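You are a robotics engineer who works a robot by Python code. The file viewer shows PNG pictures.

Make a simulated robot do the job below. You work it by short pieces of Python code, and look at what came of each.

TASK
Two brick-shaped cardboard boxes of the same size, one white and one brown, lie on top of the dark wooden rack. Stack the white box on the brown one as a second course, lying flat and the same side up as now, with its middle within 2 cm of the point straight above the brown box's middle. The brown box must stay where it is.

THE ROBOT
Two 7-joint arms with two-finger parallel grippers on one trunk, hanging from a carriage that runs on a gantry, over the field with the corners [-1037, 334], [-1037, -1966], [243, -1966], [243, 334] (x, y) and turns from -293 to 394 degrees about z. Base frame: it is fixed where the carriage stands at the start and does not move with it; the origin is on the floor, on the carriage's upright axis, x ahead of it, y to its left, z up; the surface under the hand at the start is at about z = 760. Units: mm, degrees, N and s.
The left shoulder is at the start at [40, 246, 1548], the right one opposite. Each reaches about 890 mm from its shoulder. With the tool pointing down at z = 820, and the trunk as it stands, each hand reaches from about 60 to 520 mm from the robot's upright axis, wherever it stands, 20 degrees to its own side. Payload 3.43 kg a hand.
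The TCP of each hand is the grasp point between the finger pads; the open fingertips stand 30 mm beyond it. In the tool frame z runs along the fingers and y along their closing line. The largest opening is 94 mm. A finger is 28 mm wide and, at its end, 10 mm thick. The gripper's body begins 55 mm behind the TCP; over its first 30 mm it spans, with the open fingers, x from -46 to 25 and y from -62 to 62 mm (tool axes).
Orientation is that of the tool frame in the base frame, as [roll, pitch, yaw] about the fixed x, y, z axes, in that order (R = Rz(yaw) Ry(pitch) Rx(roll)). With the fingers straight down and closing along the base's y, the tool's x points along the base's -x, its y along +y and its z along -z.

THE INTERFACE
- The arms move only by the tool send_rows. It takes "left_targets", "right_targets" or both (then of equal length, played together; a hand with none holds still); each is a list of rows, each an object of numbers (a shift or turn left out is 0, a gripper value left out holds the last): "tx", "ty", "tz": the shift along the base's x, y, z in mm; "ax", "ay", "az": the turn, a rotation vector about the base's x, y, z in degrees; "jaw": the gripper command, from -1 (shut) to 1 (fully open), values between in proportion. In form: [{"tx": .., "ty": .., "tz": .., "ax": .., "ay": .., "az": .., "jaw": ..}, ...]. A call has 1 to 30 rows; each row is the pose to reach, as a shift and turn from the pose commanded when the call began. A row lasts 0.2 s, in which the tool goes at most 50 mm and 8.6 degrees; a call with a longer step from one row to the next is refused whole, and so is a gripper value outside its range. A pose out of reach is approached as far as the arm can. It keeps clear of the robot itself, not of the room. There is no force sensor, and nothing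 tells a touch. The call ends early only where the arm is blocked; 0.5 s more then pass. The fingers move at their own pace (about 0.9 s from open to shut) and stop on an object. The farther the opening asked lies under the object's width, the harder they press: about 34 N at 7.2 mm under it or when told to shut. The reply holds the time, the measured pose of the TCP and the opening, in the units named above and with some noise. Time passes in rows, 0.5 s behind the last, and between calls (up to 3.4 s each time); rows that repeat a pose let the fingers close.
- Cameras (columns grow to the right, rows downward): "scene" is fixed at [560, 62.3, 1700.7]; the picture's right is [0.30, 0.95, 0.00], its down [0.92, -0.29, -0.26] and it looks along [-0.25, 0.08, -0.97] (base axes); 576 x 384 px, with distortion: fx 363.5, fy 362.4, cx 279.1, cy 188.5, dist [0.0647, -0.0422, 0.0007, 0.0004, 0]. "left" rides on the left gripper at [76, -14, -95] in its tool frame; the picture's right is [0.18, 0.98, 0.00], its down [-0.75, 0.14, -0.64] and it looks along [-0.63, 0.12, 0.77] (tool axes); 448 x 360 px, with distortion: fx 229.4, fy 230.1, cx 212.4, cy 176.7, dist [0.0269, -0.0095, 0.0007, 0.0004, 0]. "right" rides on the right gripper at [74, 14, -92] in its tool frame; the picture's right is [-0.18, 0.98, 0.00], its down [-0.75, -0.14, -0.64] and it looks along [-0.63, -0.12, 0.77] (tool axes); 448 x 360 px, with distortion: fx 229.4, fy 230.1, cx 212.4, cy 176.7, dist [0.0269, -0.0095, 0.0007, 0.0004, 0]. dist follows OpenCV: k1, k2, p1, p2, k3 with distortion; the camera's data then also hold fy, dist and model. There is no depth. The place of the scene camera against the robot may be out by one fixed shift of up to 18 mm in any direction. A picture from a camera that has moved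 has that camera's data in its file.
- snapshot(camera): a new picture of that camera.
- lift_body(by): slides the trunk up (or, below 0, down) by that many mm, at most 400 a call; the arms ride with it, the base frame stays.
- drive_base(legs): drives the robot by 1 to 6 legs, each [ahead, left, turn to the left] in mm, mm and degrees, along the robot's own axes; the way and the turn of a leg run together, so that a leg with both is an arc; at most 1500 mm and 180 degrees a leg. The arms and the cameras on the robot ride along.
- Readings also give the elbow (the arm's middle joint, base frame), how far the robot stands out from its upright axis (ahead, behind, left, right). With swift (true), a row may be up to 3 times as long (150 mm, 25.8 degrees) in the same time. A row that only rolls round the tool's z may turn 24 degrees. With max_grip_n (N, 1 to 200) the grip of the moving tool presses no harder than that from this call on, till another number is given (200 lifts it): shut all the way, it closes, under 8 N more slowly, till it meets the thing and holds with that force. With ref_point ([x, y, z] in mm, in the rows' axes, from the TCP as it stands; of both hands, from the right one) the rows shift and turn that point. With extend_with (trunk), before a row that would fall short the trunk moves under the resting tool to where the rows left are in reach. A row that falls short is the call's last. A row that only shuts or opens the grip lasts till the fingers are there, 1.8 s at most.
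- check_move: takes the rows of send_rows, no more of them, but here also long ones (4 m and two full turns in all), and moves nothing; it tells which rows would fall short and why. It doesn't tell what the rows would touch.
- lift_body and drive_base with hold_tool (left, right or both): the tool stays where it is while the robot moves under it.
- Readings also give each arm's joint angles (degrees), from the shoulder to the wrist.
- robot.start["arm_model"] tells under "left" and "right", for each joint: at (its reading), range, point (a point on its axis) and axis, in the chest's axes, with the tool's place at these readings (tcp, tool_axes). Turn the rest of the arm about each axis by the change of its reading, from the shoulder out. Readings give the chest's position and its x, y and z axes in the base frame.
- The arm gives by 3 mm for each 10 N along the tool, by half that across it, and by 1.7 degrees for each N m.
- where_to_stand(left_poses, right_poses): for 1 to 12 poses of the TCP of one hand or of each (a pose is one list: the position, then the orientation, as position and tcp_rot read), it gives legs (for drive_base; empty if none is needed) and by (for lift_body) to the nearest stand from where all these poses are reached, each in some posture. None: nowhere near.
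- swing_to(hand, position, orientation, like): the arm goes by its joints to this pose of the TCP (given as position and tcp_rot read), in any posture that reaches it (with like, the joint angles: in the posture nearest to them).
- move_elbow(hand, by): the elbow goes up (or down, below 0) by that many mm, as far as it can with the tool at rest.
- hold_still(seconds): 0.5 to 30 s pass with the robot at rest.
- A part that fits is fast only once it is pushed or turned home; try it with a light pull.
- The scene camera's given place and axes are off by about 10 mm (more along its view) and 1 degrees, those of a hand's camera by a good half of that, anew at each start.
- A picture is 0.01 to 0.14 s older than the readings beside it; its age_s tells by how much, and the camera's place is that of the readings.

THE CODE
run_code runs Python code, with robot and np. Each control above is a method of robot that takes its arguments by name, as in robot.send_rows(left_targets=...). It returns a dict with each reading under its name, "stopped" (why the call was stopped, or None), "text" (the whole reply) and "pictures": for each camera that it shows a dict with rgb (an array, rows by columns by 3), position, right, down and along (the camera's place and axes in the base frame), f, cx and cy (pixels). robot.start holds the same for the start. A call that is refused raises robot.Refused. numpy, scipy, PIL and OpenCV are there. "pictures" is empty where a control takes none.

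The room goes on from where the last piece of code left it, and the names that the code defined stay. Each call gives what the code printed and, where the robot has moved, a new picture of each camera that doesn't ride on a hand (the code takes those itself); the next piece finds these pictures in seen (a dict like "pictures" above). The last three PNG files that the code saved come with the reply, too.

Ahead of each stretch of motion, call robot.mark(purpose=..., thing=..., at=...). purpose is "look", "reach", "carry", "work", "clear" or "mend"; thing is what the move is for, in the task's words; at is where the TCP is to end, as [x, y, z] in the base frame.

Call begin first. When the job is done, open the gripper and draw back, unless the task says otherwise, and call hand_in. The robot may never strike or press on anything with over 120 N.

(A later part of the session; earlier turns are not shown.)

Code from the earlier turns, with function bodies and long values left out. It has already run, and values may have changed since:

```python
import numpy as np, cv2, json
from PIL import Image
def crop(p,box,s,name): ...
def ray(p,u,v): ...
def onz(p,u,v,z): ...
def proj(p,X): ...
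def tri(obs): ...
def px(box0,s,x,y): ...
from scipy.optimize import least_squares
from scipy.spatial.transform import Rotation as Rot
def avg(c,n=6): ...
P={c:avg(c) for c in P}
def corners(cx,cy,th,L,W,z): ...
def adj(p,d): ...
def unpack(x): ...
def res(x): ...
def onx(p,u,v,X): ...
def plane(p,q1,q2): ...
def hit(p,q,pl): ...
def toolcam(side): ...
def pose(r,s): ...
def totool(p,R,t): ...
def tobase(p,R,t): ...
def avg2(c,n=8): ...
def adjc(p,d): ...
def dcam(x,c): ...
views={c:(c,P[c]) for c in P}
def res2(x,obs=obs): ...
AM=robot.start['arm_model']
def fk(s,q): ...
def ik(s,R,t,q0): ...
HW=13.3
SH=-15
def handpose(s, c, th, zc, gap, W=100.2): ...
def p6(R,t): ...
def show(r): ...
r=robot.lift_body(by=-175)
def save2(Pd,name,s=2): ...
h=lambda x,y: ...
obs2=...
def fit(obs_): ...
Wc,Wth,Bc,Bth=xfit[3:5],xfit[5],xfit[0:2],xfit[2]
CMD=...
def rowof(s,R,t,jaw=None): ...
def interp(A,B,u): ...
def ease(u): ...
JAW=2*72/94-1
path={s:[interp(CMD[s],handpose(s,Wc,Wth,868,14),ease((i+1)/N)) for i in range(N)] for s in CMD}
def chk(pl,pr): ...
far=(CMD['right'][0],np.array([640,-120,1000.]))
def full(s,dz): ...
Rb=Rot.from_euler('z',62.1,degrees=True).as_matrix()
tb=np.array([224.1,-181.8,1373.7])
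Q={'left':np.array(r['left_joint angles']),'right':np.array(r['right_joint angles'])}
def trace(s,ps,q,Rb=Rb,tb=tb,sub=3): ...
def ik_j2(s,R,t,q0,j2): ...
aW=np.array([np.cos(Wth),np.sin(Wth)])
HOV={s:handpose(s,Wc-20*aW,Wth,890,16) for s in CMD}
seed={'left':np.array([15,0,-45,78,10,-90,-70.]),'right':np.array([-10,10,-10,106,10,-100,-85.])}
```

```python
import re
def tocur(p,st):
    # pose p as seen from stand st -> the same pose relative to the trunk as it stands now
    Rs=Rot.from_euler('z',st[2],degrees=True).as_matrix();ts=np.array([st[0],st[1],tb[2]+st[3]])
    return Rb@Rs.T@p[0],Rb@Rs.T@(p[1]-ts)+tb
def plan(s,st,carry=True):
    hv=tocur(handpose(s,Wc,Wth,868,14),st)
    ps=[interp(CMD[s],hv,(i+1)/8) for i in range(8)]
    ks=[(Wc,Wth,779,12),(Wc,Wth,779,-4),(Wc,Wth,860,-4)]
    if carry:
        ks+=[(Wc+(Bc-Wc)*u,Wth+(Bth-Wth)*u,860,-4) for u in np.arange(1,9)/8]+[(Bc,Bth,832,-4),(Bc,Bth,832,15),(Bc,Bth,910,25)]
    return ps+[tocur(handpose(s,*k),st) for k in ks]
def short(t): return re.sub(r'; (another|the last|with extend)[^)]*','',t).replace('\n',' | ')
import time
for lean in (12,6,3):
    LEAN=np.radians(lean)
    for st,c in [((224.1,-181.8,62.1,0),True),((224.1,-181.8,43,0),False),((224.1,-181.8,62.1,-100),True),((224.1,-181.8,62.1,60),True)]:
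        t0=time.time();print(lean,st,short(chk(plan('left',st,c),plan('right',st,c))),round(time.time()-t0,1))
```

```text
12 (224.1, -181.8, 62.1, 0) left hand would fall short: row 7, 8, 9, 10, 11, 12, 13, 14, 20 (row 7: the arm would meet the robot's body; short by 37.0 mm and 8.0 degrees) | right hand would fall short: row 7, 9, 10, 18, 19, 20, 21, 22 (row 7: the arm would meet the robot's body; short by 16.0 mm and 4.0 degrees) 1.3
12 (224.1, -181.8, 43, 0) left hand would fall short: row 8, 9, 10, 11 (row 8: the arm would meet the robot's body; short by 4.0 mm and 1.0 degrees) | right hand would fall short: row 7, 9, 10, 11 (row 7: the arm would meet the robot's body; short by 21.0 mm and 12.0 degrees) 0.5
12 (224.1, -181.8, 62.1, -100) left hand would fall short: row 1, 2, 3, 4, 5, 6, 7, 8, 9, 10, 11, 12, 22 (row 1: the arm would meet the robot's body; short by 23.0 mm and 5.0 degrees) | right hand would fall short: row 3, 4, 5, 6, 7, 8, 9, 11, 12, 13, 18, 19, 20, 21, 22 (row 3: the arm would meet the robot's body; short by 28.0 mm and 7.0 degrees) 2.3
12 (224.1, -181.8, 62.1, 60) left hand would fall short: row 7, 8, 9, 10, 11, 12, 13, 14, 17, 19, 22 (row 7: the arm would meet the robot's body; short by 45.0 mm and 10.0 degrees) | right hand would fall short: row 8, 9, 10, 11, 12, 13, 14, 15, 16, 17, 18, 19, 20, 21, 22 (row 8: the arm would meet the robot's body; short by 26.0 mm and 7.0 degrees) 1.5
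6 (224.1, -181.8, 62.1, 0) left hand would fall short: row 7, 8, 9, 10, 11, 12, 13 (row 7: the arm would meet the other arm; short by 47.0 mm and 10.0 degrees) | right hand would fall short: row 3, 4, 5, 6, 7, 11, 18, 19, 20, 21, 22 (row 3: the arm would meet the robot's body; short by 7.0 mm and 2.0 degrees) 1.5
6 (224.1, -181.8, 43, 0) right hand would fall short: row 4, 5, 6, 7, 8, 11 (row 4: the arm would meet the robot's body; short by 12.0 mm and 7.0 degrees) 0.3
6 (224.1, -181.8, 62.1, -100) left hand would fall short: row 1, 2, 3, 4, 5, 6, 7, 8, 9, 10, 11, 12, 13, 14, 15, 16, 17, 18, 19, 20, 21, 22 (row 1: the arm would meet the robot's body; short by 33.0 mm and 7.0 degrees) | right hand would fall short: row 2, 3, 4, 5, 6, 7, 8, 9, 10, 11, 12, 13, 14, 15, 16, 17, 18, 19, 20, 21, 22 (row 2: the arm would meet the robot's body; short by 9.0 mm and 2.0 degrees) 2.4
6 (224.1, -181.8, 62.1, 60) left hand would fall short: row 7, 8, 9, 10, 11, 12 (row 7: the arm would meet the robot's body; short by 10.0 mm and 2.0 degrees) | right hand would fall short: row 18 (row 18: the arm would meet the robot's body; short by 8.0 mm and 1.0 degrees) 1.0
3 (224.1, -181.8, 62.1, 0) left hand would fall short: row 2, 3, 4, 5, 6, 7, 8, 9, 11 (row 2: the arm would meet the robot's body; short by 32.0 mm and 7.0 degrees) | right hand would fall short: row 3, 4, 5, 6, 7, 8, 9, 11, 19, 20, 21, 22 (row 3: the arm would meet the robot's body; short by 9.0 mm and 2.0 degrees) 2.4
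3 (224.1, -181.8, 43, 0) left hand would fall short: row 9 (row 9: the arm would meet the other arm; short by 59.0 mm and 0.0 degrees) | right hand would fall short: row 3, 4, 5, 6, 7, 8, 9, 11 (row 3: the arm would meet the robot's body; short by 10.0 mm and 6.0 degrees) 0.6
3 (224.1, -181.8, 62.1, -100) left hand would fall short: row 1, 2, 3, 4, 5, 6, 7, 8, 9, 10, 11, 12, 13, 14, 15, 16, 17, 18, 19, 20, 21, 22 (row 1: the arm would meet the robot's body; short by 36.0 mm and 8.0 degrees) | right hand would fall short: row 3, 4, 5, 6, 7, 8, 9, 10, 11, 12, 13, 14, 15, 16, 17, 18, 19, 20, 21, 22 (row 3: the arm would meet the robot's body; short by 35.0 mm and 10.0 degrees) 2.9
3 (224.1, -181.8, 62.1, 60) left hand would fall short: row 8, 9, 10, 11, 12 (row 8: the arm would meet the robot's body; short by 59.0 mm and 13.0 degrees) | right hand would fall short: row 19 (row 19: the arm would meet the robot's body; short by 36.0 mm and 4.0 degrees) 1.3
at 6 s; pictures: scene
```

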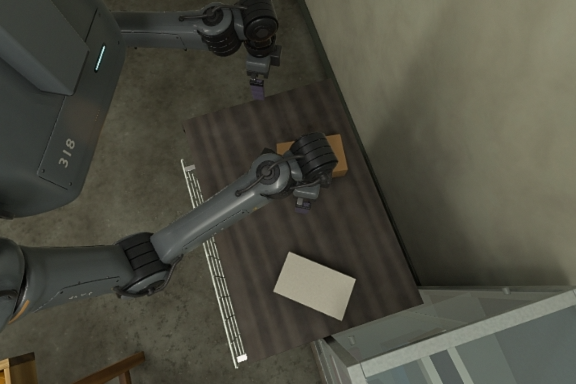

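```python
def handpose(s,c,th,zc,gap,W=99.8,lean=None,pitch=0):
    l=np.radians(LN[s] if lean is None else lean)
    a=np.array([np.cos(th),np.sin(th),0]);o=np.array([np.sin(th),-np.cos(th),0])*(1 if s=='right' else -1);Z=np.array([0,0,1.])
    z=-np.cos(l)*Z-np.sin(l)*o;xx=np.cos(l)*o-np.sin(l)*Z
    R=np.stack([xx,np.cross(z,xx),z],1)
    R=Rot.from_rotvec(np.array([np.sin(th),-np.cos(th),0])*np.radians(pitch)).as_matrix()@R
    cp=np.array([c[0],c[1],zc])+a*SH+o*(W/2+gap)
    return R,cp-R@np.array([-HW,0,30])
def approach(s,hv,n,bump,us=None):
    ps=[]
    for i in range(n):
        u=(i+1)/n if us is None else us[i]
        R,t=interp(CMD[s],hv,u)
        R=Rot.from_rotvec(-Rb[:,1]*np.radians(bump*np.sin(np.pi*u))).as_matrix()@R
        ps.append((R,t))
    return ps
def plan(s,st,bump=10,zh=850):
    ps=approach(s,tocur(handpose(s,Wc,Wth,zh,14),st),14,bump)
    ks=[(Wc,Wth,815,12),(Wc,Wth,779,12),(Wc,Wth,779,-5),(Wc,Wth,815,-5),(Wc,Wth,855,-5),(Wc,Wth,832,-5),(Wc,Wth,832,15),(Wc,Wth,890,25)]
    return ps+[tocur(handpose(s,*k),st) for k in ks]
for st in [(224.1,-181.8,62.1,0),(224.1,-181.8,50,0),(224.1,-181.8,43,0),(200,-215,45,0)]:
  for ll,lr in [(0,12),(3,8),(3,12),(6,6),(8,8)]:
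    LN={'left':ll,'right':lr}
    print(st,ll,lr,short(chk(plan('left',st),plan('right',st))))
```

```text
(224.1, -181.8, 62.1, 0) 0 12 left hand would fall short: row 13, 14, 15, 16, 17, 18, 19, 20, 21, 22 (row 13: the arm would meet the robot's body; short by 11.0 mm and 3.0 degrees) | right hand would fall short: row 16, 17 (row 16: the arm would meet the robot's body; short by 29.0 mm and 0.0 degrees)
(224.1, -181.8, 62.1, 0) 3 8 left hand would fall short: row 13, 14, 15, 16, 17, 18, 19, 20, 21, 22 (row 13: the arm would meet the robot's body; short by 15.0 mm and 3.0 degrees)
(224.1, -181.8, 62.1, 0) 3 12 left hand would fall short: row 13, 14, 15, 16, 17, 18, 19, 20, 21, 22 (row 13: the arm would meet the robot's body; short by 15.0 mm and 3.0 degrees) | right hand would fall short: row 16, 17 (row 16: the arm would meet the robot's body; short by 29.0 mm and 0.0 degrees)
(224.1, -181.8, 62.1, 0) 6 6 left hand would fall short: row 13, 14, 15, 16, 17, 18, 19, 20, 21, 22 (row 13: the arm would meet the robot's body; short by 21.0 mm and 5.0 degrees)
(224.1, -181.8, 62.1, 0) 8 8 left hand would fall short: row 13, 14, 15, 16, 17, 18, 19, 20, 21, 22 (row 13: the arm would meet the robot's body; short by 25.0 mm and 6.0 degrees)
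(224.1, -181.8, 50, 0) 0 12 right hand would fall short: row 14, 16, 17, 18 (row 14: the arm would meet the robot's body; short by 13.0 mm and 6.0 degrees)
(224.1, -181.8, 50, 0) 3 8 left hand would fall short: row 18 (row 18: the arm would meet the robot's body; short by 12.0 mm and 0.0 degrees)
(224.1, -181.8, 50, 0) 3 12 left hand would fall short: row 18 (row 18: the arm would meet the robot's body; short by 12.0 mm and 0.0 degrees) | right hand would fall short: row 14, 16, 17, 18 (row 14: the arm would meet the robot's body; short by 13.0 mm and 6.0 degrees)
(224.1, -181.8, 50, 0) 6 6 left hand would fall short: row 14, 17 (row 14: the arm would meet the robot's body; short by 7.0 mm and 2.0 degrees)
(224.1, -181.8, 50, 0) 8 8 left hand would fall short: row 14, 15, 17 (row 14: the arm would meet the robot's body; short by 16.0 mm and 4.0 degrees)
(224.1, -181.8, 43, 0) 0 12 right hand would fall short: row 13, 15, 16, 17, 18, 20, 21 (row 13: the arm would meet the robot's body; short by 11.0 mm and 7.0 degrees)
(224.1, -181.8, 43, 0) 3 8 every row is in reach
(224.1, -181.8, 43, 0) 3 12 right hand would fall short: row 13, 15, 16, 17, 18, 20, 21 (row 13: the arm would meet the robot's body; short by 11.0 mm and 7.0 degrees)
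(224.1, -181.8, 43, 0) 6 6 every row is in reach
(224.1, -181.8, 43, 0) 8 8 every row is in reach
(200, -215, 45, 0) 0 12 right hand would fall short: row 22 (row 22: the arm would meet the robot's body; short by 30.0 mm and 0.0 degrees)
(200, -215, 45, 0) 3 8 right hand would fall short: row 22 (row 22: the arm would meet the robot's body; short by 30.0 mm and 0.0 degrees)
(200, -215, 45, 0) 3 12 right hand would fall short: row 22 (row 22: the arm would meet the robot's body; short by 30.0 mm and 0.0 degrees)
(200, -215, 45, 0) 6 6 left hand would fall short: row 19 (row 19: the arm would meet the robot's body; short by 27.0 mm and 0.0 degrees)
(200, -215, 45, 0) 8 8 left hand would fall short: row 14, 19 (row 14: the arm would meet the robot's body; short by 9.0 mm and 2.0 degrees) | right hand would fall short: row 22 (row 22: the arm would meet the robot's body; short by 30.0 mm and 0.0 degrees)
at 6 s; pictures: scene
```

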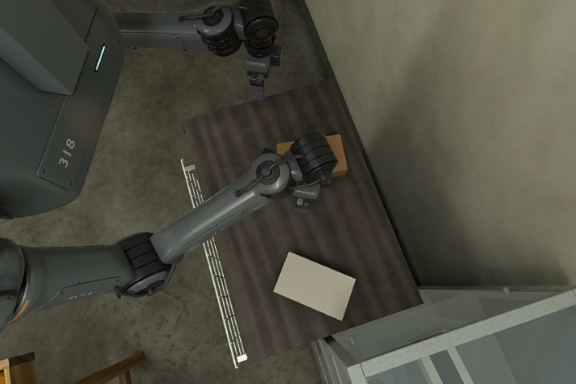

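```python
def nf(t):
    o=[]
    for s in('left','right'):
        m=re.search(s+r' hand would fall short: row ([\d, ]+)',t)
        o.append(len(m.group(1).strip().split(',')) if m else 0)
    return o
t0=time.time()
for xy in [(224,-182),(238,-140)]:
  for dz in (0,50,100):
    for hd in (36,40,44):
        out=[]
        for l in (5,8,11):
            LN={'left':l,'right':l};st=(*xy,hd,dz)
            out.append(nf(chk(plan('left',st),plan('right',st))))
        print(st,out)
print(time.time()-t0)
```

```text
(224, -182, 36, 0) [[0, 3], [0, 4], [0, 3]]
(224, -182, 40, 0) [[0, 0], [0, 3], [5, 5]]
(224, -182, 44, 0) [[0, 0], [0, 0], [3, 7]]
(224, -182, 36, 50) [[0, 0], [0, 0], [0, 0]]
(224, -182, 40, 50) [[0, 0], [0, 0], [1, 0]]
(224, -182, 44, 50) [[0, 0], [0, 0], [1, 1]]
(224, -182, 36, 100) [[0, 0], [0, 0], [0, 0]]
(224, -182, 40, 100) [[0, 0], [0, 0], [0, 0]]
(224, -182, 44, 100) [[0, 0], [0, 0], [0, 0]]
(238, -140, 36, 0) [[0, 0], [0, 0], [0, 8]]
(238, -140, 40, 0) [[0, 0], [0, 0], [0, 5]]
(238, -140, 44, 0) [[0, 0], [0, 0], [1, 1]]
(238, -140, 36, 50) [[0, 0], [0, 0], [0, 1]]
(238, -140, 40, 50) [[0, 0], [0, 0], [0, 1]]
(238, -140, 44, 50) [[0, 0], [0, 0], [1, 1]]
(238, -140, 36, 100) [[0, 0], [0, 0], [0, 0]]
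(238, -140, 40, 100) [[0, 0], [0, 0], [0, 0]]
(238, -140, 44, 100) [[0, 0], [0, 0], [0, 0]]
13.429956912994385
at 6 s; pictures: scene
```

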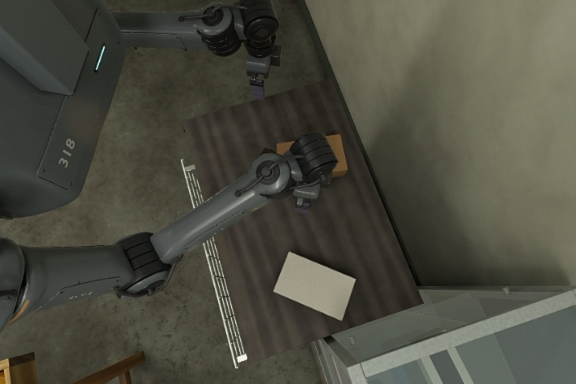

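```python
def planA(s,st,bump=10,zh=850):
    ps=approach(s,tocur(handpose(s,Wc,Wth,zh,14),st),10,bump)
    ks=[(Wc,Wth,815,12),(Wc,Wth,779,12),(Wc,Wth,779,-5),(Wc,Wth,815,-5),(Wc,Wth,855,-5)]
    ks+=[(Wc+(Bc-Wc)*u,Wth+(Bth-Wth)*u,855,-5) for u in np.arange(1,11)/10]
    ks+=[(Bc,Bth,832,-5),(Bc,Bth,832,15),(Bc,Bth,890,25)]
    return ps+[tocur(handpose(s,*k),st) for k in ks]
t0=time.time()
for xy in [(224,-182),(238,-140),(238,-100)]:
  for dz in (50,100,150):
    for hd in (48,55,62):
        out=[]
        for l in (5,8):
            LN={'left':l,'right':l};st=(*xy,hd,dz)
            out.append(nf(chk(planA('left',st),planA('right',st))))
        print(st,out)
print(time.time()-t0)
```

```text
(224, -182, 48, 50) [[1, 3], [3, 2]]
(224, -182, 55, 50) [[1, 1], [0, 1]]
(224, -182, 62, 50) [[1, 1], [1, 1]]
(224, -182, 48, 100) [[1, 5], [1, 5]]
(224, -182, 55, 100) [[0, 2], [1, 1]]
(224, -182, 62, 100) [[3, 0], [3, 0]]
(224, -182, 48, 150) [[1, 6], [1, 6]]
(224, -182, 55, 150) [[3, 4], [3, 3]]
(224, -182, 62, 150) [[6, 0], [6, 0]]
(238, -140, 48, 50) [[3, 7], [3, 8]]
(238, -140, 55, 50) [[1, 5], [1, 6]]
(238, -140, 62, 50) [[1, 2], [1, 3]]
(238, -140, 48, 100) [[1, 2], [1, 1]]
(238, -140, 55, 100) [[1, 1], [1, 1]]
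(238, -140, 62, 100) [[2, 0], [2, 0]]
(238, -140, 48, 150) [[0, 5], [0, 4]]
(238, -140, 55, 150) [[2, 2], [2, 1]]
(238, -140, 62, 150) [[5, 0], [5, 0]]
(238, -100, 48, 50) [[2, 4], [3, 5]]
(238, -100, 55, 50) [[1, 0], [1, 2]]
(238, -100, 62, 50) [[0, 0], [1, 4]]
(238, -100, 48, 100) [[1, 1], [1, 1]]
(238, -100, 55, 100) [[1, 0], [1, 0]]
(238, -100, 62, 100) [[3, 0], [2, 0]]
(238, -100, 48, 150) [[1, 2], [0, 1]]
(238, -100, 55, 150) [[2, 0], [2, 0]]
(238, -100, 62, 150) [[5, 0], [5, 0]]
37.60540413856506
at 6 s; pictures: scene
```

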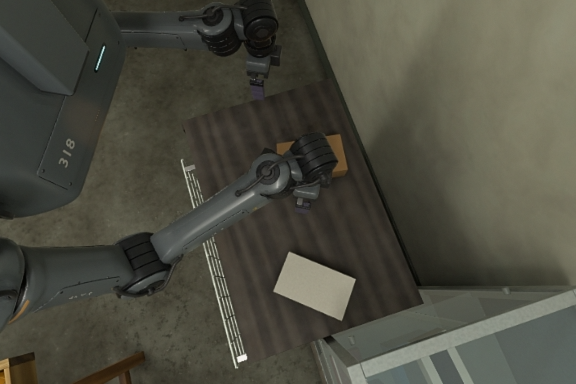

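```python
def legto(cur,tg):
    h0=np.radians(cur[2]);d=np.array(tg[:2])-np.array(cur[:2]);d=np.array([[np.cos(h0),np.sin(h0)],[-np.sin(h0),np.cos(h0)]])@d
    th=np.radians(tg[2]-cur[2]);V=np.array([[np.sin(th),-(1-np.cos(th))],[1-np.cos(th),np.sin(th)]])/th
    l=np.linalg.solve(V,d);return [float(l[0]),float(l[1]),float(np.degrees(th))]
LN={'left':7,'right':7}
for st in [(236,-145,41.5,0),(230,-152,41.5,0),(240,-138,41.5,0)]:
    print(st,short(chk(plan('left',st),plan('right',st))))
robot.mark(purpose='reach',thing='white box',at=[float(v) for v in handpose('right',Wc,Wth,779,0)[1]])
old=r
r=robot.drive_base(legs=[legto(r['robot x, y, heading'],(236,-145,41.5))]);show(r)
P3={c:avg(c) for c in('left','right')};save2(P3,'a.png')
```

```text
(236, -145, 41.5, 0) every row is in reach
(230, -152, 41.5, 0) every row is in reach
(240, -138, 41.5, 0) every row is in reach
stopped None
t 7.5
left_position [208.6, 245.6, 912.7]
left_tcp_rot [-180.0, -0.1, -138.2]
left_gripper_width 94.0
left_joint angles [-31.8, -0.8, 7.4, 131.7, 18.1, -100.6, -24.6]
left_elbow [-12.1, -37.6, 1070.9]
right_position [498.0, 146.8, 914.2]
right_tcp_rot [-180.0, 0.0, -138.4]
right_gripper_width 94.0
right_joint angles [9.5, -6.1, -41.6, 92.8, 7.4, -104.0, 34.7]
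right_elbow [451.9, -212.2, 1048.8]
robot x, y, heading [234.6, -144.9, 41.7]
chest position [236.3, -145.1, 1374.3]
at 7 s; pictures: scene, a.png
```

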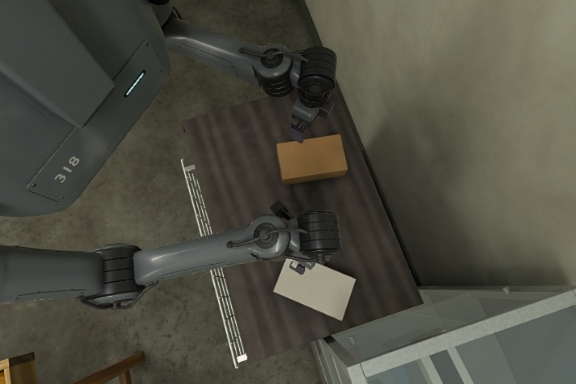

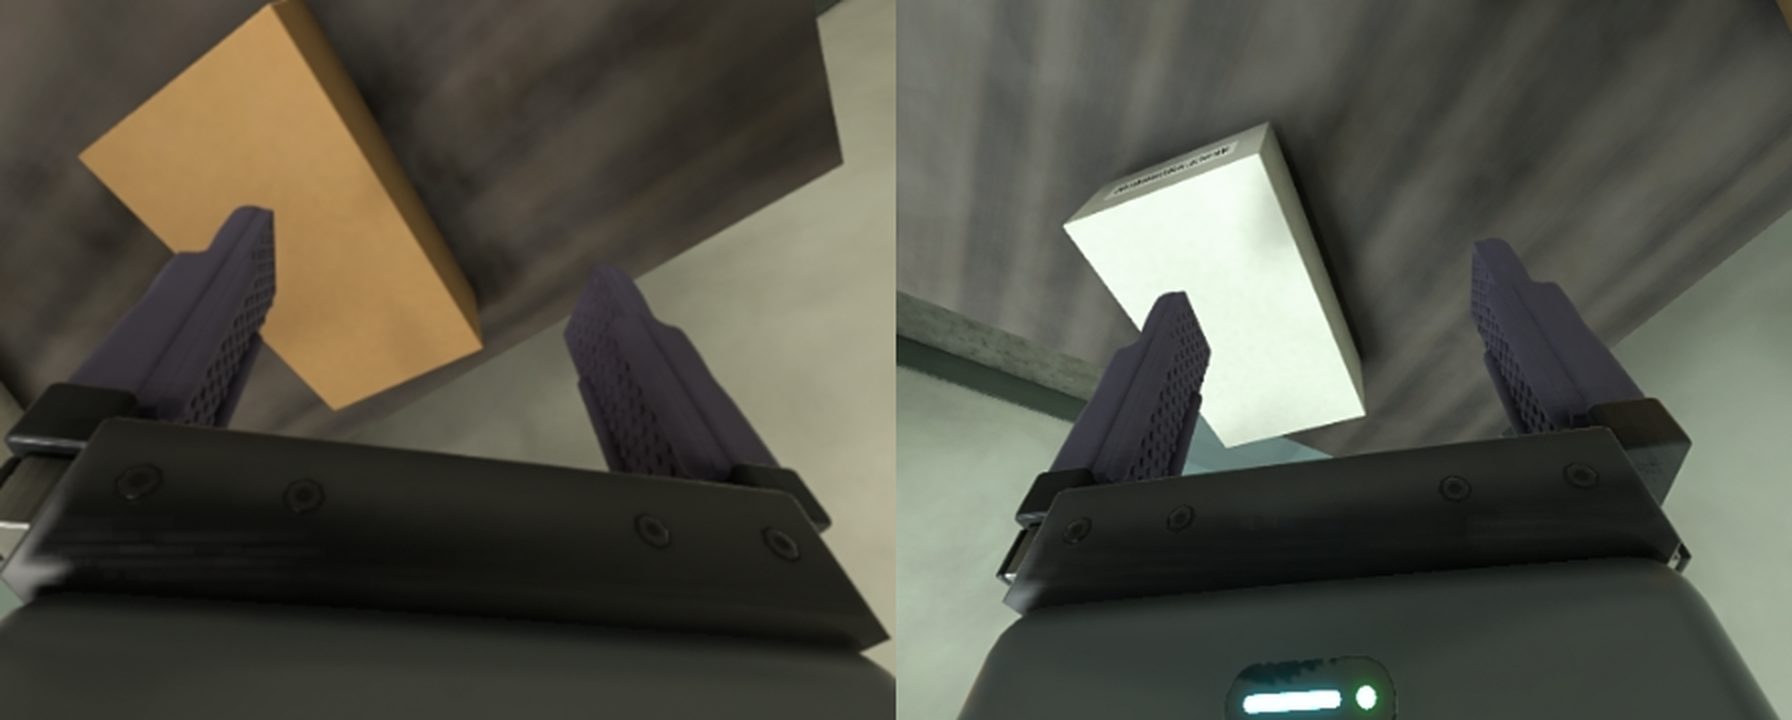

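```python
views.update({'l3':('left',P3['left']),'r3':('right',P3['right'])})
obs3=obs2+[('l3','B',3,1,h(78,157)),('l3','B',0,1,h(272,5)),('l3','B',1,1,h(483,348)),('l3','B',2,1,h(336,410)),
('r3','W',3,1,h(167,227)),('r3','W',0,1,h(363,153)),('r3','W',0,0,h(373,122)),('r3','W',1,1,h(470,414)),('r3','W',2,1,h(332,448))]
xfit=fit(obs3)
Wc,Wth,Bc,Bth=xfit[3:5],xfit[5],xfit[0:2],xfit[2]
Rb=Rot.from_euler('z',41.7,degrees=True).as_matrix();tb=np.array([235.2,-145,1374.])
CMD={'left':(Rot.from_euler('xyz',[180,-0.1,-138.25],degrees=True).as_matrix(),np.array([208.6,245.6,912.7])),
     'right':(Rot.from_euler('xyz',[180,0,-138.35],degrees=True).as_matrix(),np.array([498.0,146.8,914.2]))}
N=17
us=[ease((i+1)/N) for i in range(N)]
path={s:approach(s,handpose(s,Wc,Wth,845,14),N,10,us) for s in CMD}
rest={s:[handpose(s,Wc,Wth,z,g) for z,g in [(825,14),(800,13),(780,12),(780,4),(780,-5),(800,-5),(825,-5),(855,-5)]] for s in CMD}
print(chk(path['left']+rest['left'],path['right']+rest['right']))
for s in CMD:
    pp=[CMD[s]]+path[s]
    print(s,path[s][-1][1],max(np.linalg.norm(a[1]-b[1]) for a,b in zip(pp,pp[1:])),max(np.degrees(Rot.from_matrix(a[0]@b[0].T).magnitude()) for a,b in zip(pp,pp[1:])))
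```

```text
[275.45 241.01   1.42 583.04 141.26   0.88 170.19  99.99  52.59 757.11] [81.46768676 50.14986197] [0.43 0.5  0.   0.82 0.59 0.   0.6  0.44 1.09 1.5 ]
[[  2.62   5.6    0.26   0.38  -0.08   0.42]
 [ -3.6    1.2    4.94  -0.33   0.36   0.38]
 [ -3.31  -1.25 -14.84   0.49   0.21   0.02]] [ 13.4  30.   22.8 -61.8  39.6  21.7]
[-0.3 -0.1 -0.4  0.7 -0.1 -0.3 -0.8  0.3  0.3  0.6  0.2 -0.7  0.7 -0.3
  0.5  0.3 -0.3 -0.5  0.1  0.2  0.9 -0.3  0.4 -0.  -0.1 -0.3  0.8 -0.4
  1.   0.8  0.5 -1.   0.4 -0.6  0.3 -0.8  0.9 -0.1  1.1  0.8  0.5  0.2
  0.5  1.1 -0.9  0.3 -1.4  0.7  0.3  0.5 -0.   0.1 -0.6 -0.1 -0.7  0.8
  0.8  0.3 -0.   0.1 -1.3  0.7 -0.9 -0.2 -0.6  0.8 -0.3 -0.7  0.9 -0.6
  1.4 -0.8 -1.1 -0.8  3.5  0.7  1.5  0.3  0.3 -2.2  2.2 -0.5 -0.1  0.3
 -1.7  0.2 -0.9 -0.3 -1.4 -0.1 -0.5 -1.  -0.1  0.1  0.2  0.1 -0.4  0.3
 -1.3 -0.6 -0.5  0.  -0.4 -0.2  0.5  0.1  0.6  0.2 -0.3 -0.3  0.3  0.6
  0.4 -0.1 -0.1 -0.1 -0.9  0.4 -1.1  0.3 -0.3 -0.  -0.5  0.6  0.6  0.
 -0.  -0.4  0.1  0.1  0.2  0.1  0.3  0.6  0.   0.5 -0.1  0.6 -0.7  0.2
  1.  -0.5  0.6  0.6 -0.7 -0.3 -3.   0.8  0.4  0.  -0.3 -0. ]
every row is in reach
left [511.43131343 181.49569926 873.15552228] 22.9295309113183 6.024228820398741
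right [635.42925419  78.00054584 873.15552228] 11.688586955483032 7.251147707274304
at 7 s; pictures: scene
```

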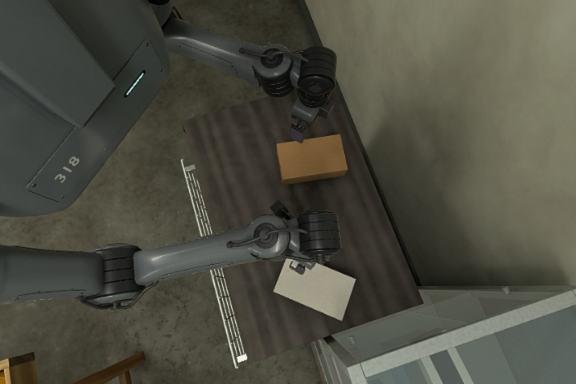

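```python
def send(pl,pr,jaw=None,**kw):
    global r
    r=robot.send_rows(left_targets=[rowof('left',*p,jaw=jaw) for p in pl],right_targets=[rowof('right',*p,jaw=jaw) for p in pr],**kw)
    CMD['left']=pl[-1];CMD['right']=pr[-1]
    show(r)
    for s in CMD:
        R,t=pose(r,s);print(s,'err',(t-CMD[s][1]).round(1),np.degrees(Rot.from_matrix(R@CMD[s][0].T).as_rotvec()).round(2))
    return r
robot.mark(purpose='reach',thing='white box',at=[float(v) for v in handpose('right',Wc,Wth,780,0)[1]])
r=send(path['left'],path['right'],jaw=JAW)
P4={c:avg(c) for c in('left','right')};save2(P4,'a.png')
```

```text
stopped None
t 12.0
left_position [513.4, 181.6, 873.6]
left_tcp_rot [180.0, 7.2, 140.4]
left_gripper_width 71.9
left_joint angles [0.7, -8.1, -15.1, 95.4, -11.1, -95.4, -55.2]
left_elbow [164.6, 47.7, 1040.2]
right_position [634.2, 77.8, 872.9]
right_tcp_rot [-180.0, 7.1, -39.7]
right_gripper_width 71.8
right_joint angles [4.4, -10.5, -4.4, 91.5, -22.2, -97.8, -71.2]
right_elbow [430.5, -217.0, 1045.8]
robot x, y, heading [234.6, -144.8, 41.7]
chest position [236.4, -144.9, 1374.8]
left err [2.  0.1 0.4] [-0.13 -0.15  0.25]
right err [-1.2 -0.2 -0.3] [0.06 0.08 0.15]
at 12 s; pictures: scene, a.png
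```

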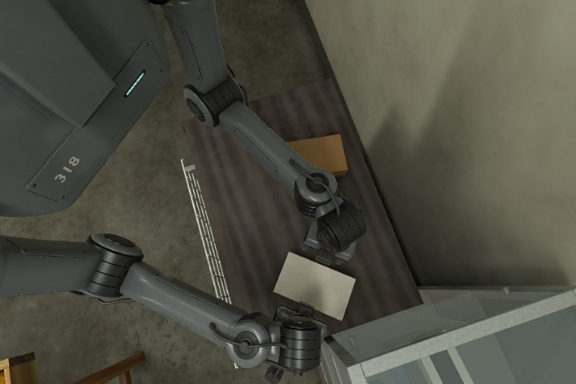

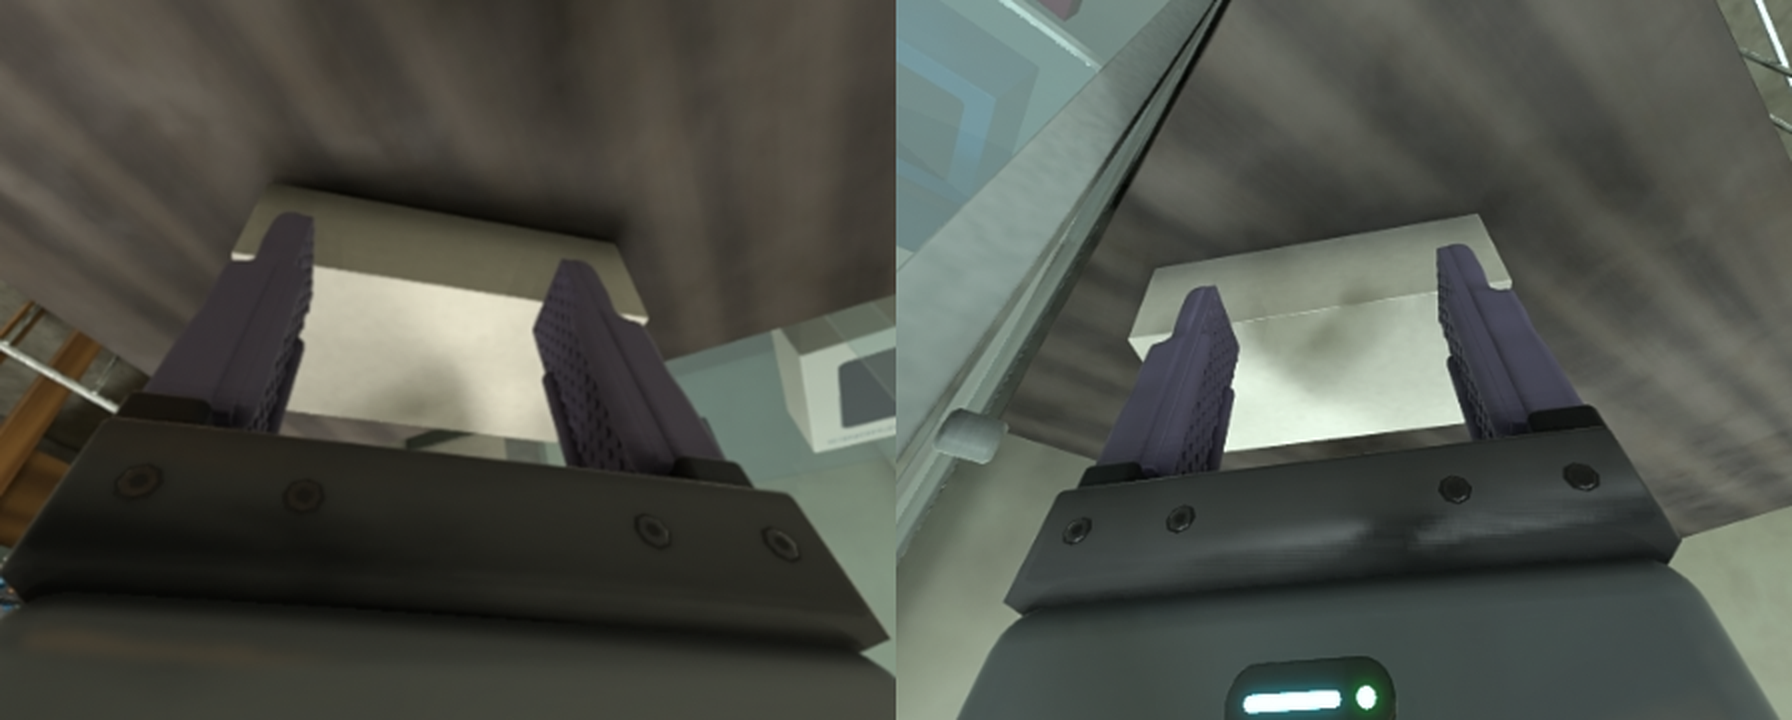

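```python
views.update({'l4':('left',P4['left']),'r4':('right',P4['right'])})
obs4=obs3+[('l4','W',0,0,h(274,182)),('l4','W',1,0,h(616,242)),('l4','W',0,1,h(232,252)),('l4','W',1,1,h(648,319)),
('r4','W',3,0,h(581,213)),('r4','W',2,0,h(258,268)),('r4','W',3,1,h(615,280)),('r4','W',2,1,h(232,339))]
xprev=xfit.copy();xfit=fit(obs4)
def cam(c,p): return adjc(p,dcam(xfit,c))
def overlay(Pd,boxes,name,s=2):
    ims=[]
    for c,p in Pd.items():
        im=cv2.resize(p['rgb'],None,fx=s,fy=s,interpolation=cv2.INTER_CUBIC);cc=cam(c,p)
        for (bx,z0,col) in boxes:
            L,W,H=xfit[6:9];lo=corners(*bx,L,W,z0);hi=corners(*bx,L,W,z0+H)
            for A,B in [(lo[i],lo[(i+1)%4]) for i in range(4)]+[(hi[i],hi[(i+1)%4]) for i in range(4)]+[(lo[i],hi[i]) for i in range(4)]:
                X=A+(B-A)*np.linspace(0,1,12)[:,None];d=(X-cc['position'])@cc['along']
                if (d/np.linalg.norm(X-cc['position'],axis=1)).min()<0.5: continue
                uv=(proj(cc,X)+0.5)*s-0.5
                cv2.polylines(im,[(uv*16).round().astype(np.int32)],False,col,1,cv2.LINE_AA,4)
        ims.append(im)
    Image.fromarray(np.hstack(ims)).save(name)
overlay(P4,[(xfit[3:6],xfit[9],(255,0,0))],'a.png')
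S=cam('scene',P['scene'])
print('pin',tri([(S,351,340),(cam('right',P4['right']),*h(74,435))]))
pl=plane(S,(347,367),(323,339))
for q in [(325,8),(200,225),(100,400)]: print('post',hit(cam('right',P4['right']),h(*q),pl).round(0))
```

```text
[275.02 239.79   1.42 581.52 139.73   0.87 169.21  99.27  53.6  758.95] [81.44154047 49.95541403] [0.39 0.37 0.   0.3  0.31 0.   0.44 0.38 0.72 0.93]
[[  1.78   5.95   1.28   0.47  -0.1    0.53]
 [ -3.23   1.3    3.44  -0.41   0.2    0.3 ]
 [ -3.26  -1.04 -16.26   0.51   0.11   0.09]] [ 13.6  29.8  23.7 -63.1  39.6  21.7]
[-0.1 -0.  -0.2  0.9 -0.3 -0.4 -0.9  0.7  0.2  0.2 -0.  -0.6  0.9 -0.6
  0.6  0.2 -0.  -0.4 -0.1  0.2  0.6  0.2  0.1  0.2 -0.5  0.   0.4 -0.2
  0.7  0.6  0.2 -0.4 -0.3 -0.3 -0.2 -0.8  0.8 -0.1  0.5  0.8 -0.2  0.
  0.1  0.5 -0.   0.2 -1.1  0.8  0.9  0.3  0.1 -0.2 -0.3 -0.1 -0.7  0.9
  1.   0.2 -0.1 -0.1 -0.8  0.7 -0.4 -0.5 -0.2  0.5 -0.8  0.2  1.3 -0.6
  0.7 -0.3 -1.  -0.9  2.8  1.1  2.5  0.2  0.8 -2.5  3.7 -0.4 -0.7  0.4
 -2.9  0.6 -1.4  0.2 -1.8  0.  -1.4 -1.3 -0.8 -0.1 -0.2 -0.5 -1.   0.6
 -1.9 -0.4 -2.  -1.4  2.2  0.8  3.1 -2.1  3.8 -1.8  0.1 -0.2  0.5  0.3
 -0.4 -0.6 -0.  -0.3 -1.3 -0.  -1.2 -0.1  1.8  0.3  1.9  0.4 -0.2 -0.6
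  0.2  0.4  0.2  0.1 -0.1  0.3 -1.5  0.5 -1.5  0.6  0.8  0.2  0.7  0.9
  0.5  0.1 -0.2 -0.4 -0.   0.1  0.1  0.   0.2  0.6  0.1  0.7 -0.1  0.8
 -0.6  0.3  0.7 -0.7  0.3  0.5 -0.7 -0.2 -3.3  0.9  0.2  0.2 -0.1 -0.3]
pin (array([707.18912841, 169.900839  , 879.27342988]), [np.float64(0.44588727234581094), np.float64(0.4458872723458944)])
post [707. 123. 447.]
post [706. 123. 814.]
post [705. 123. 893.]
at 12 s; pictures: a.png
```

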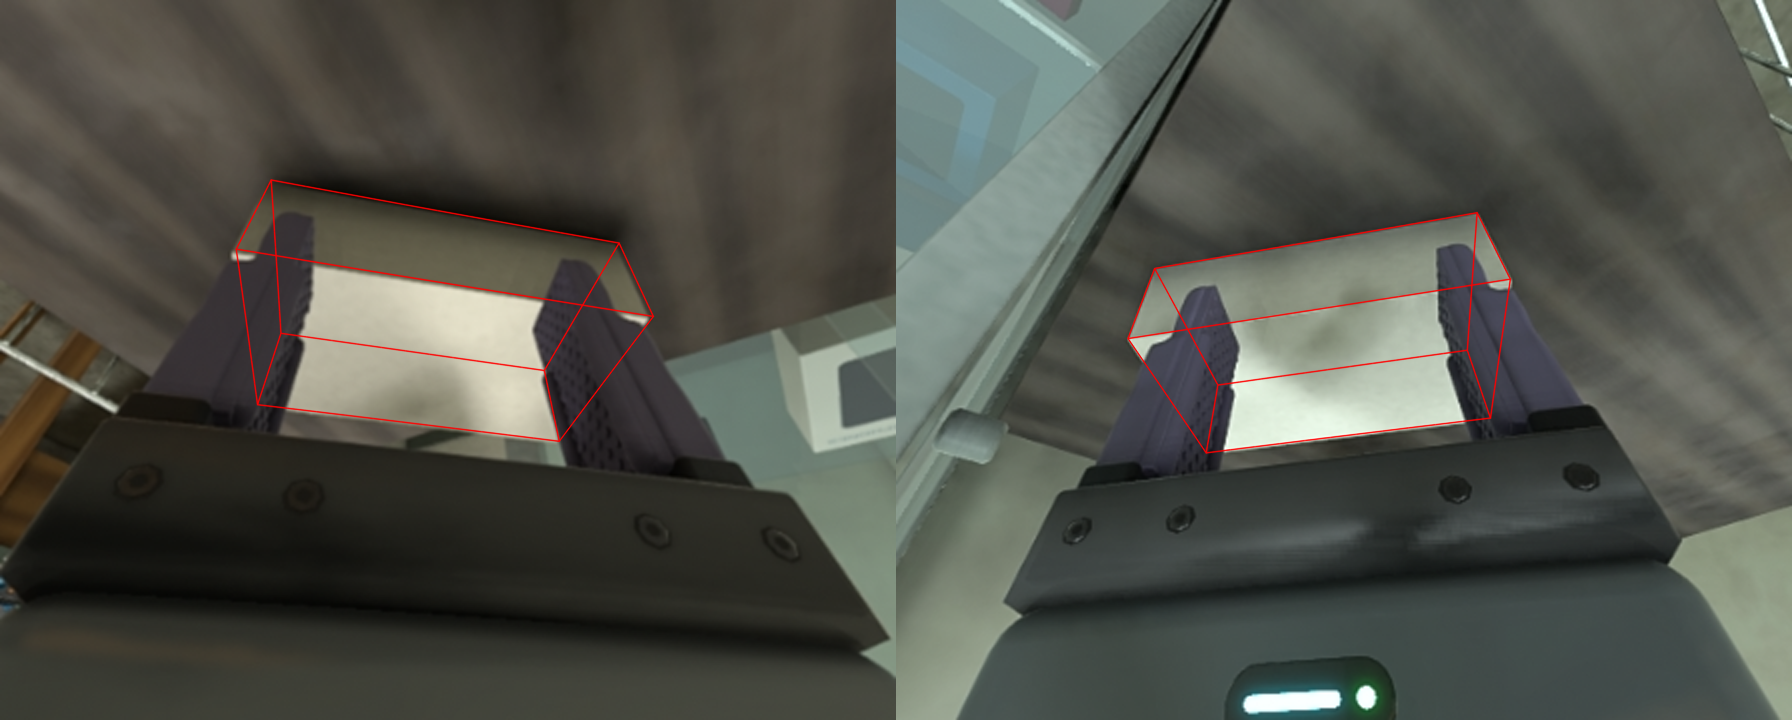

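```python
Wc,Wth,Bc,Bth=xfit[3:5],xfit[5],xfit[0:2],xfit[2]
ZC=782
seq=[(838,14),(824,14),(809,13.5),(795,12.5),(786,10.5),(ZC,7),(ZC,3.5),(ZC,1),(ZC,-1),(ZC,-2.7),(ZC,-4)]
pp={s:[handpose(s,Wc,Wth,z,g,W=99.5) for z,g in seq] for s in CMD}
t=chk(pp['left'],pp['right']);print(t)
if t.startswith('every'):
    robot.mark(purpose='reach',thing='white box',at=[float(v) for v in pp['right'][-1][1]])
    r=send(pp['left'],pp['right'])
    nR=np.array([np.sin(Wth),-np.cos(Wth),0])
    print('spacing cmd',(CMD['right'][1]-CMD['left'][1])@nR,'meas',(pose(r,'right')[1]-pose(r,'left')[1])@nR)
    P5={c:avg(c) for c in('left','right')};overlay(P5,[(xfit[3:6],xfit[9],(255,0,0))],'a.png')
```

```text
every row is in reach
stopped None
t 14.5
left_position [520.1, 170.9, 808.5]
left_tcp_rot [-179.9, 6.6, 140.0]
left_gripper_width 71.9
left_joint angles [2.8, -6.3, -18.4, 83.3, -9.9, -85.1, -53.2]
left_elbow [168.2, 61.3, 1039.6]
right_position [624.2, 87.1, 809.6]
right_tcp_rot [179.9, 6.4, -40.2]
right_gripper_width 71.8
right_joint angles [5.5, -6.5, -9.9, 80.8, -20.1, -87.1, -67.5]
right_elbow [447.3, -226.5, 1045.0]
robot x, y, heading [234.6, -144.7, 41.7]
chest position [236.4, -144.9, 1374.8]
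left err [-3.8  2.4 -1.7] [0.18 0.37 0.03]
right err [ 4.4 -0.9 -0.6] [-0.46 -0.39 -0.14]
spacing cmd 125.21388823796805 meas 133.6086713987992
at 15 s; pictures: scene, a.png
```

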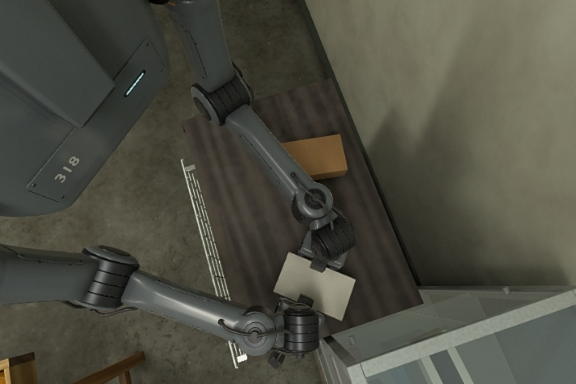

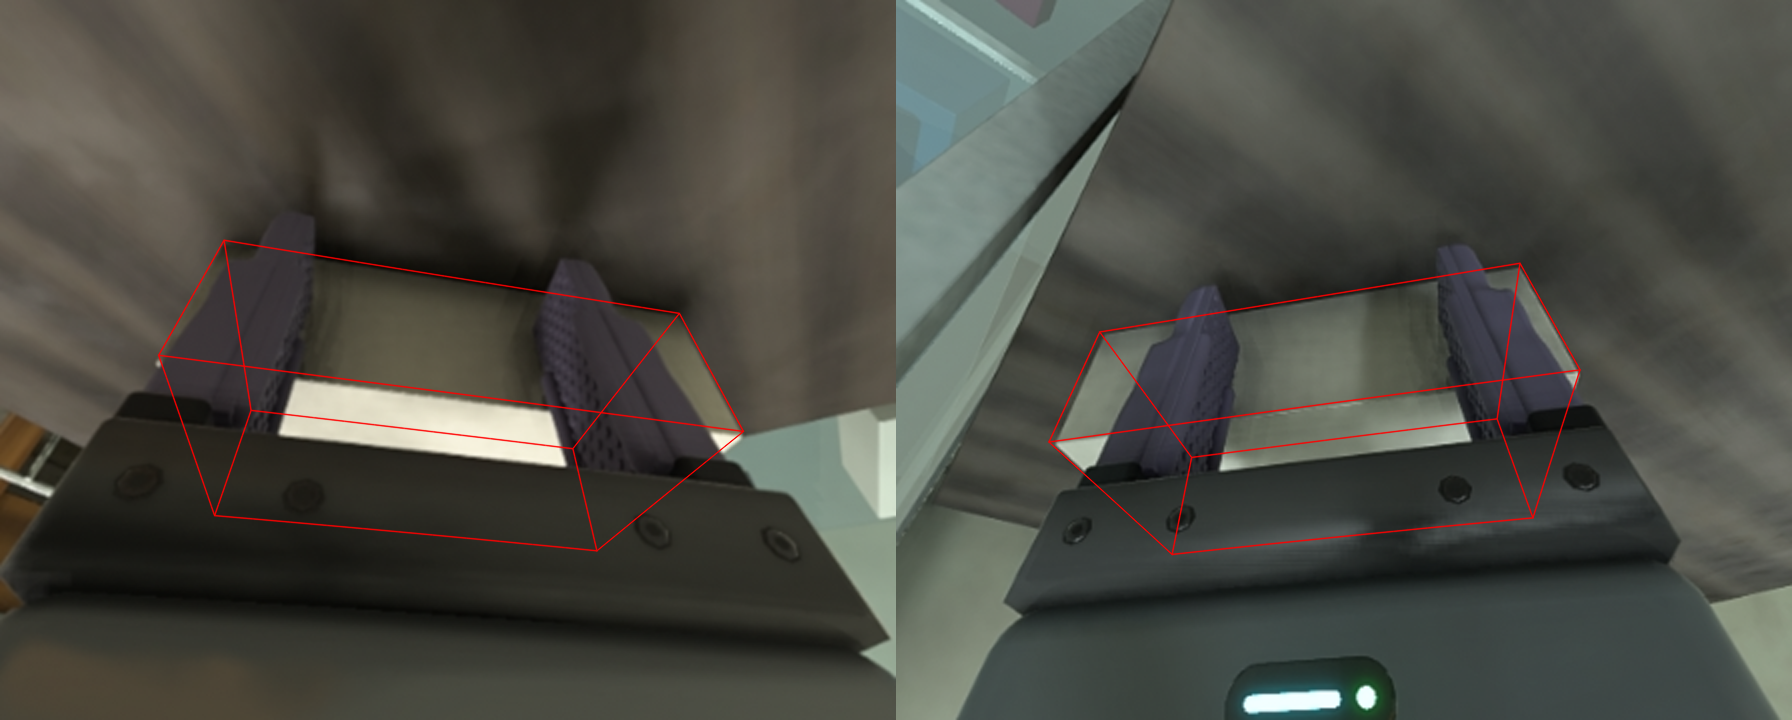

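```python
hq={'left':[0.7,-8.1,-15.1,95.4,-11.1,-95.4,-55.2],'right':[4.4,-10.5,-4.4,91.5,-22.2,-97.8,-71.2]}
hp={'left':[513.4,181.6,873.6],'right':[634.2,77.8,872.9]}
for s in CMD:
    f0=Rb@fk(s,np.array(hq[s]))[1]+tb;f1=Rb@fk(s,np.array(r[s+'_joint angles']))[1]+tb
    print(s,'hover fk-meas',(f0-hp[s]).round(1),'now fk-meas',(f1-pose(r,s)[1]).round(1),'fk-cmd',(f1-CMD[s][1]).round(1))
zs=[783,786,792,801,813,826,839,850,857,860]
pp={s:[handpose(s,Wc,Wth,z,-4.7,W=99.5) for z in zs] for s in CMD}
print(chk(pp['left'],pp['right']))
rot=np.degrees(Bth-Wth);Rz=Rot.from_euler('z',rot,degrees=True).as_matrix()[:2,:2]
cur=r['robot x, y, heading'];tg=np.r_[Bc+Rz@(np.array(cur[:2])-Wc),cur[2]+rot];print(tg,legto(cur,tg))
```

```text
left hover fk-meas [-2.6 -1.2  0.3] now fk-meas [ 0.1 -0.6  0.3] fk-cmd [-3.8  1.8 -1.3]
right hover fk-meas [-0.6 -0.1 -0.8] now fk-meas [-1.5 -2.  -0.7] fk-cmd [ 2.9 -2.9 -1.3]
every row is in reach
[ 127.7249411  -183.95449632   73.18612644] [-91.7495306623515, 69.83146105616925, 31.4861264410103]
at 15 s; pictures: scene
```

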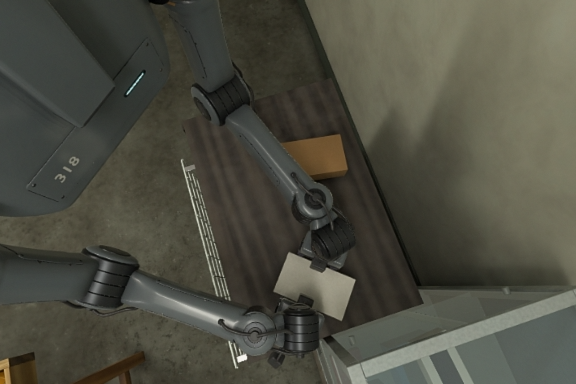

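```python
def shiftcmd(Rz,dt):
    for s in CMD: CMD[s]=(Rz@CMD[s][0],Rz@CMD[s][1]+dt)
def spacing(r):
    d=pose(r,'right')[1]-pose(r,'left')[1];return np.linalg.norm(d[:2])
robot.mark(purpose='carry',thing='white box',at=[float(v) for v in handpose('right',Bc,Bth,ZC+53.6,0)[1]])
r=robot.lift_body(by=15);show(r);shiftcmd(np.eye(3),np.array([0,0,15.]))
for s in CMD:
    R,t=pose(r,s);print(s,'err',(t-CMD[s][1]).round(1),np.degrees(Rot.from_matrix(R@CMD[s][0].T).as_rotvec()).round(2))
print(spacing(r))
P6={c:avg(c) for c in('left','right')};overlay(P6,[(xfit[3:6],xfit[9]+15,(255,0,0))],'a.png')
```

```text
stopped None
t 15.3
left_position [521.1, 169.9, 823.3]
left_tcp_rot [-179.8, 6.6, 140.0]
left_gripper_width 71.9
left_joint angles [2.9, -6.2, -18.4, 83.3, -10.2, -85.1, -52.9]
left_elbow [165.9, 61.9, 1054.3]
right_position [623.7, 86.4, 823.5]
right_tcp_rot [179.9, 6.4, -40.2]
right_gripper_width 71.8
right_joint angles [5.2, -6.7, -10.6, 81.2, -15.8, -87.2, -71.3]
right_elbow [444.2, -226.9, 1059.7]
robot x, y, heading [234.6, -144.7, 41.7]
chest position [236.2, -145.1, 1388.9]
left err [-2.8  1.4 -1.9] [0.11 0.43 0.02]
right err [ 3.9 -1.6 -1.7] [-0.46 -0.39 -0.14]
132.28382365202484
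at 15 s; pictures: scene, a.png
```

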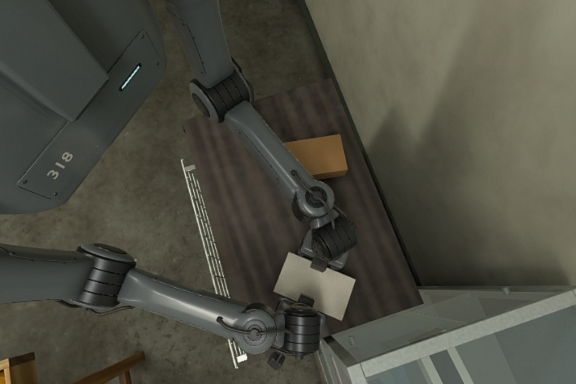

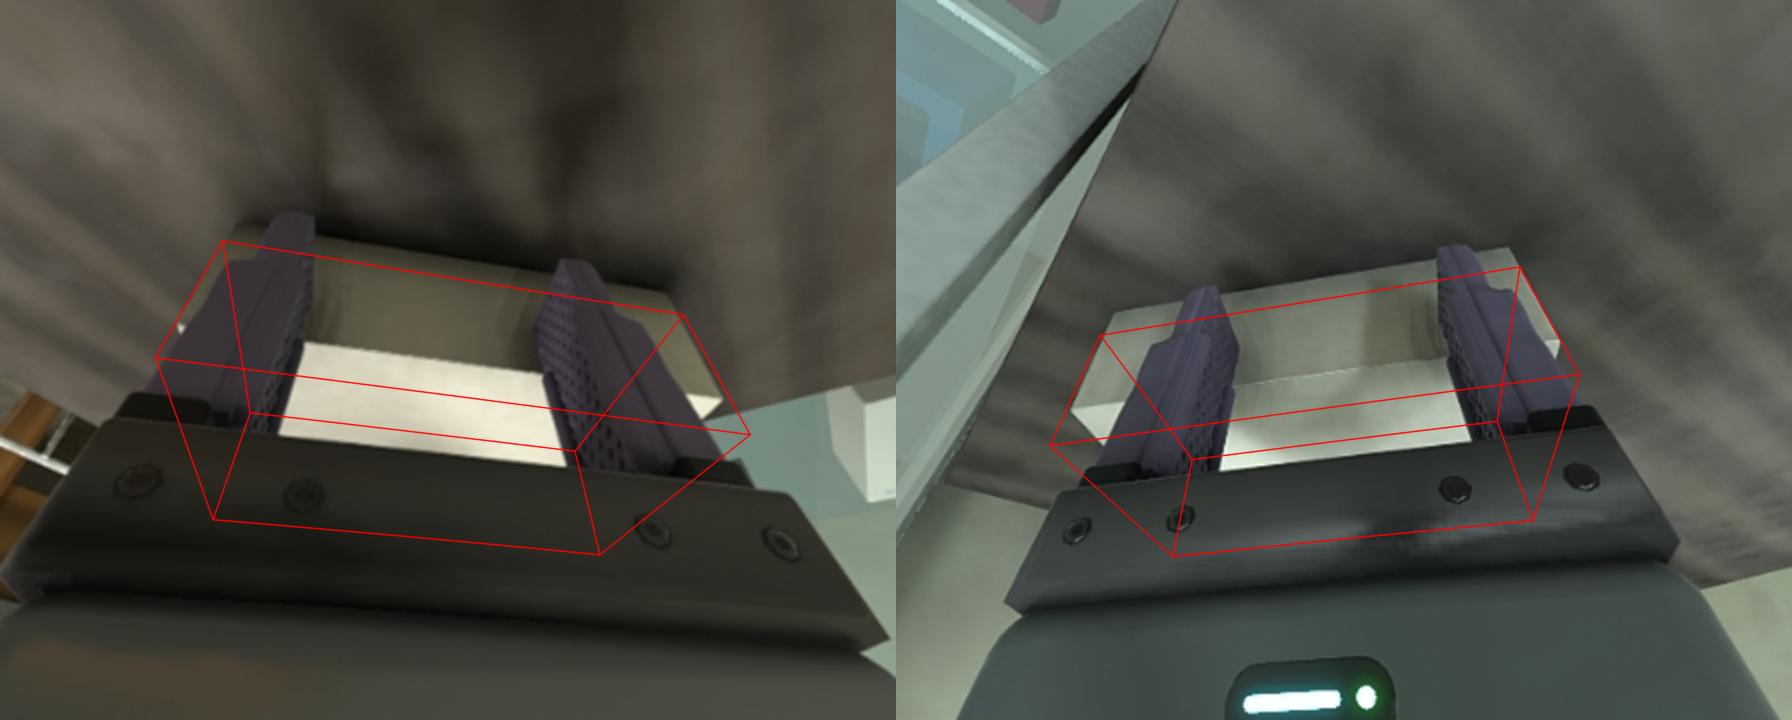

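```python
print(r['text'])
print(P5['left']['position'],P6['left']['position'],P5['right']['position'],P6['right']['position'])
for c in('left','right'):
    C5=np.stack([P5[c][k] for k in('right','down','along')],1);C6=np.stack([P6[c][k] for k in('right','down','along')],1)
    print(c,'cam turn',np.degrees(Rot.from_matrix(C6@C5.T).as_rotvec()).round(3))
overlay(P6,[(xfit[3:6],xfit[9],(255,0,0))],'a.png')
Rb=Rot.from_euler('z',41.7,degrees=True).as_matrix();tb=np.array([235.2,-145,1389.])
bW=np.array([-np.sin(Wth),np.cos(Wth)]);aW=np.array([np.cos(Wth),np.sin(Wth)])
Z1=ZC+15
for fwd in (-60,0,50):
  for rot in (0,15):
    ks=[(Wc,Wth,Z1+z,-4) for z in (20,45,70)]+[(Wc+bW*d+aW*fwd*d/150,Wth+np.radians(rot)*d/150,Z1+70,-4) for d in range(20,361,20)]
    print(fwd,rot,short(chk([handpose('left',*k) for k in ks],[handpose('right',*k) for k in ks])))
```

```text
t: 15.3
left_position: [521.1, 169.9, 823.3]
left_tcp_rot: [-179.8, 6.6, 140.0]
left_gripper_width: 71.9
left_joint angles: [2.9, -6.2, -18.4, 83.3, -10.2, -85.1, -52.9]
left_elbow: [165.9, 61.9, 1054.3]
right_position: [623.7, 86.4, 823.5]
right_tcp_rot: [179.9, 6.4, -40.2]
right_gripper_width: 71.8
right_joint angles: [5.2, -6.7, -10.6, 81.2, -15.8, -87.2, -71.3]
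right_elbow: [444.2, -226.9, 1059.7]
trunk travel left (down, up): [-622.0, 159.0]
robot x, y, heading: [234.6, -144.7, 41.7]
stands out: [498.0, 94.0, 309.0, 310.0]
chest position: [236.2, -145.1, 1388.9]
chest axes: [[0.7471, 0.6647, 0.0], [-0.6647, 0.7471, 0.0], [0.0, 0.0, 1.0]]
[446.3 217.  895.2] [447.2 215.8 908.5] [677.7  22.5 891.1] [678.3  21.5 905.4]
left cam turn [0.11  0.101 0.004]
right cam turn [ 0.03  -0.051 -0.048]
-60 0 right hand would fall short: row 20, 21 (row 20: the arm would meet the robot's body; short by 6.0 mm and 0.0 degrees; no clear posture reaches the last pose from here)
-60 15 right hand would fall short: row 19, 20, 21 (row 19: the arm would meet the robot's body; short by 4.0 mm and 0.0 degrees; no clear posture reaches the last pose from here)
0 0 right hand would fall short: row 18, 19, 20, 21 (row 18: joint 2 at its end (1 is at the shoulder); short by 9.0 mm and 0.0 degrees; no clear posture reaches the last pose from here)
0 15 right hand would fall short: row 16, 17, 18, 19, 20, 21 (row 16: the arm would meet the robot's body; short by 6.0 mm and 1.0 degrees; no clear posture reaches the last pose from here)
50 0 right hand would fall short: row 15, 16, 17, 18, 19, 20, 21 (row 15: the arm would meet the robot's body; short by 7.0 mm and 0.0 degrees; no clear posture reaches the last pose from here)
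50 15 right hand would fall short: row 14, 15, 16, 17, 18, 19, 20, 21 (row 14: the arm would meet the robot's body; short by 13.0 mm and 1.0 degrees; no clear posture reaches the last pose from here)
at 15 s; pictures: scene, a.png
```

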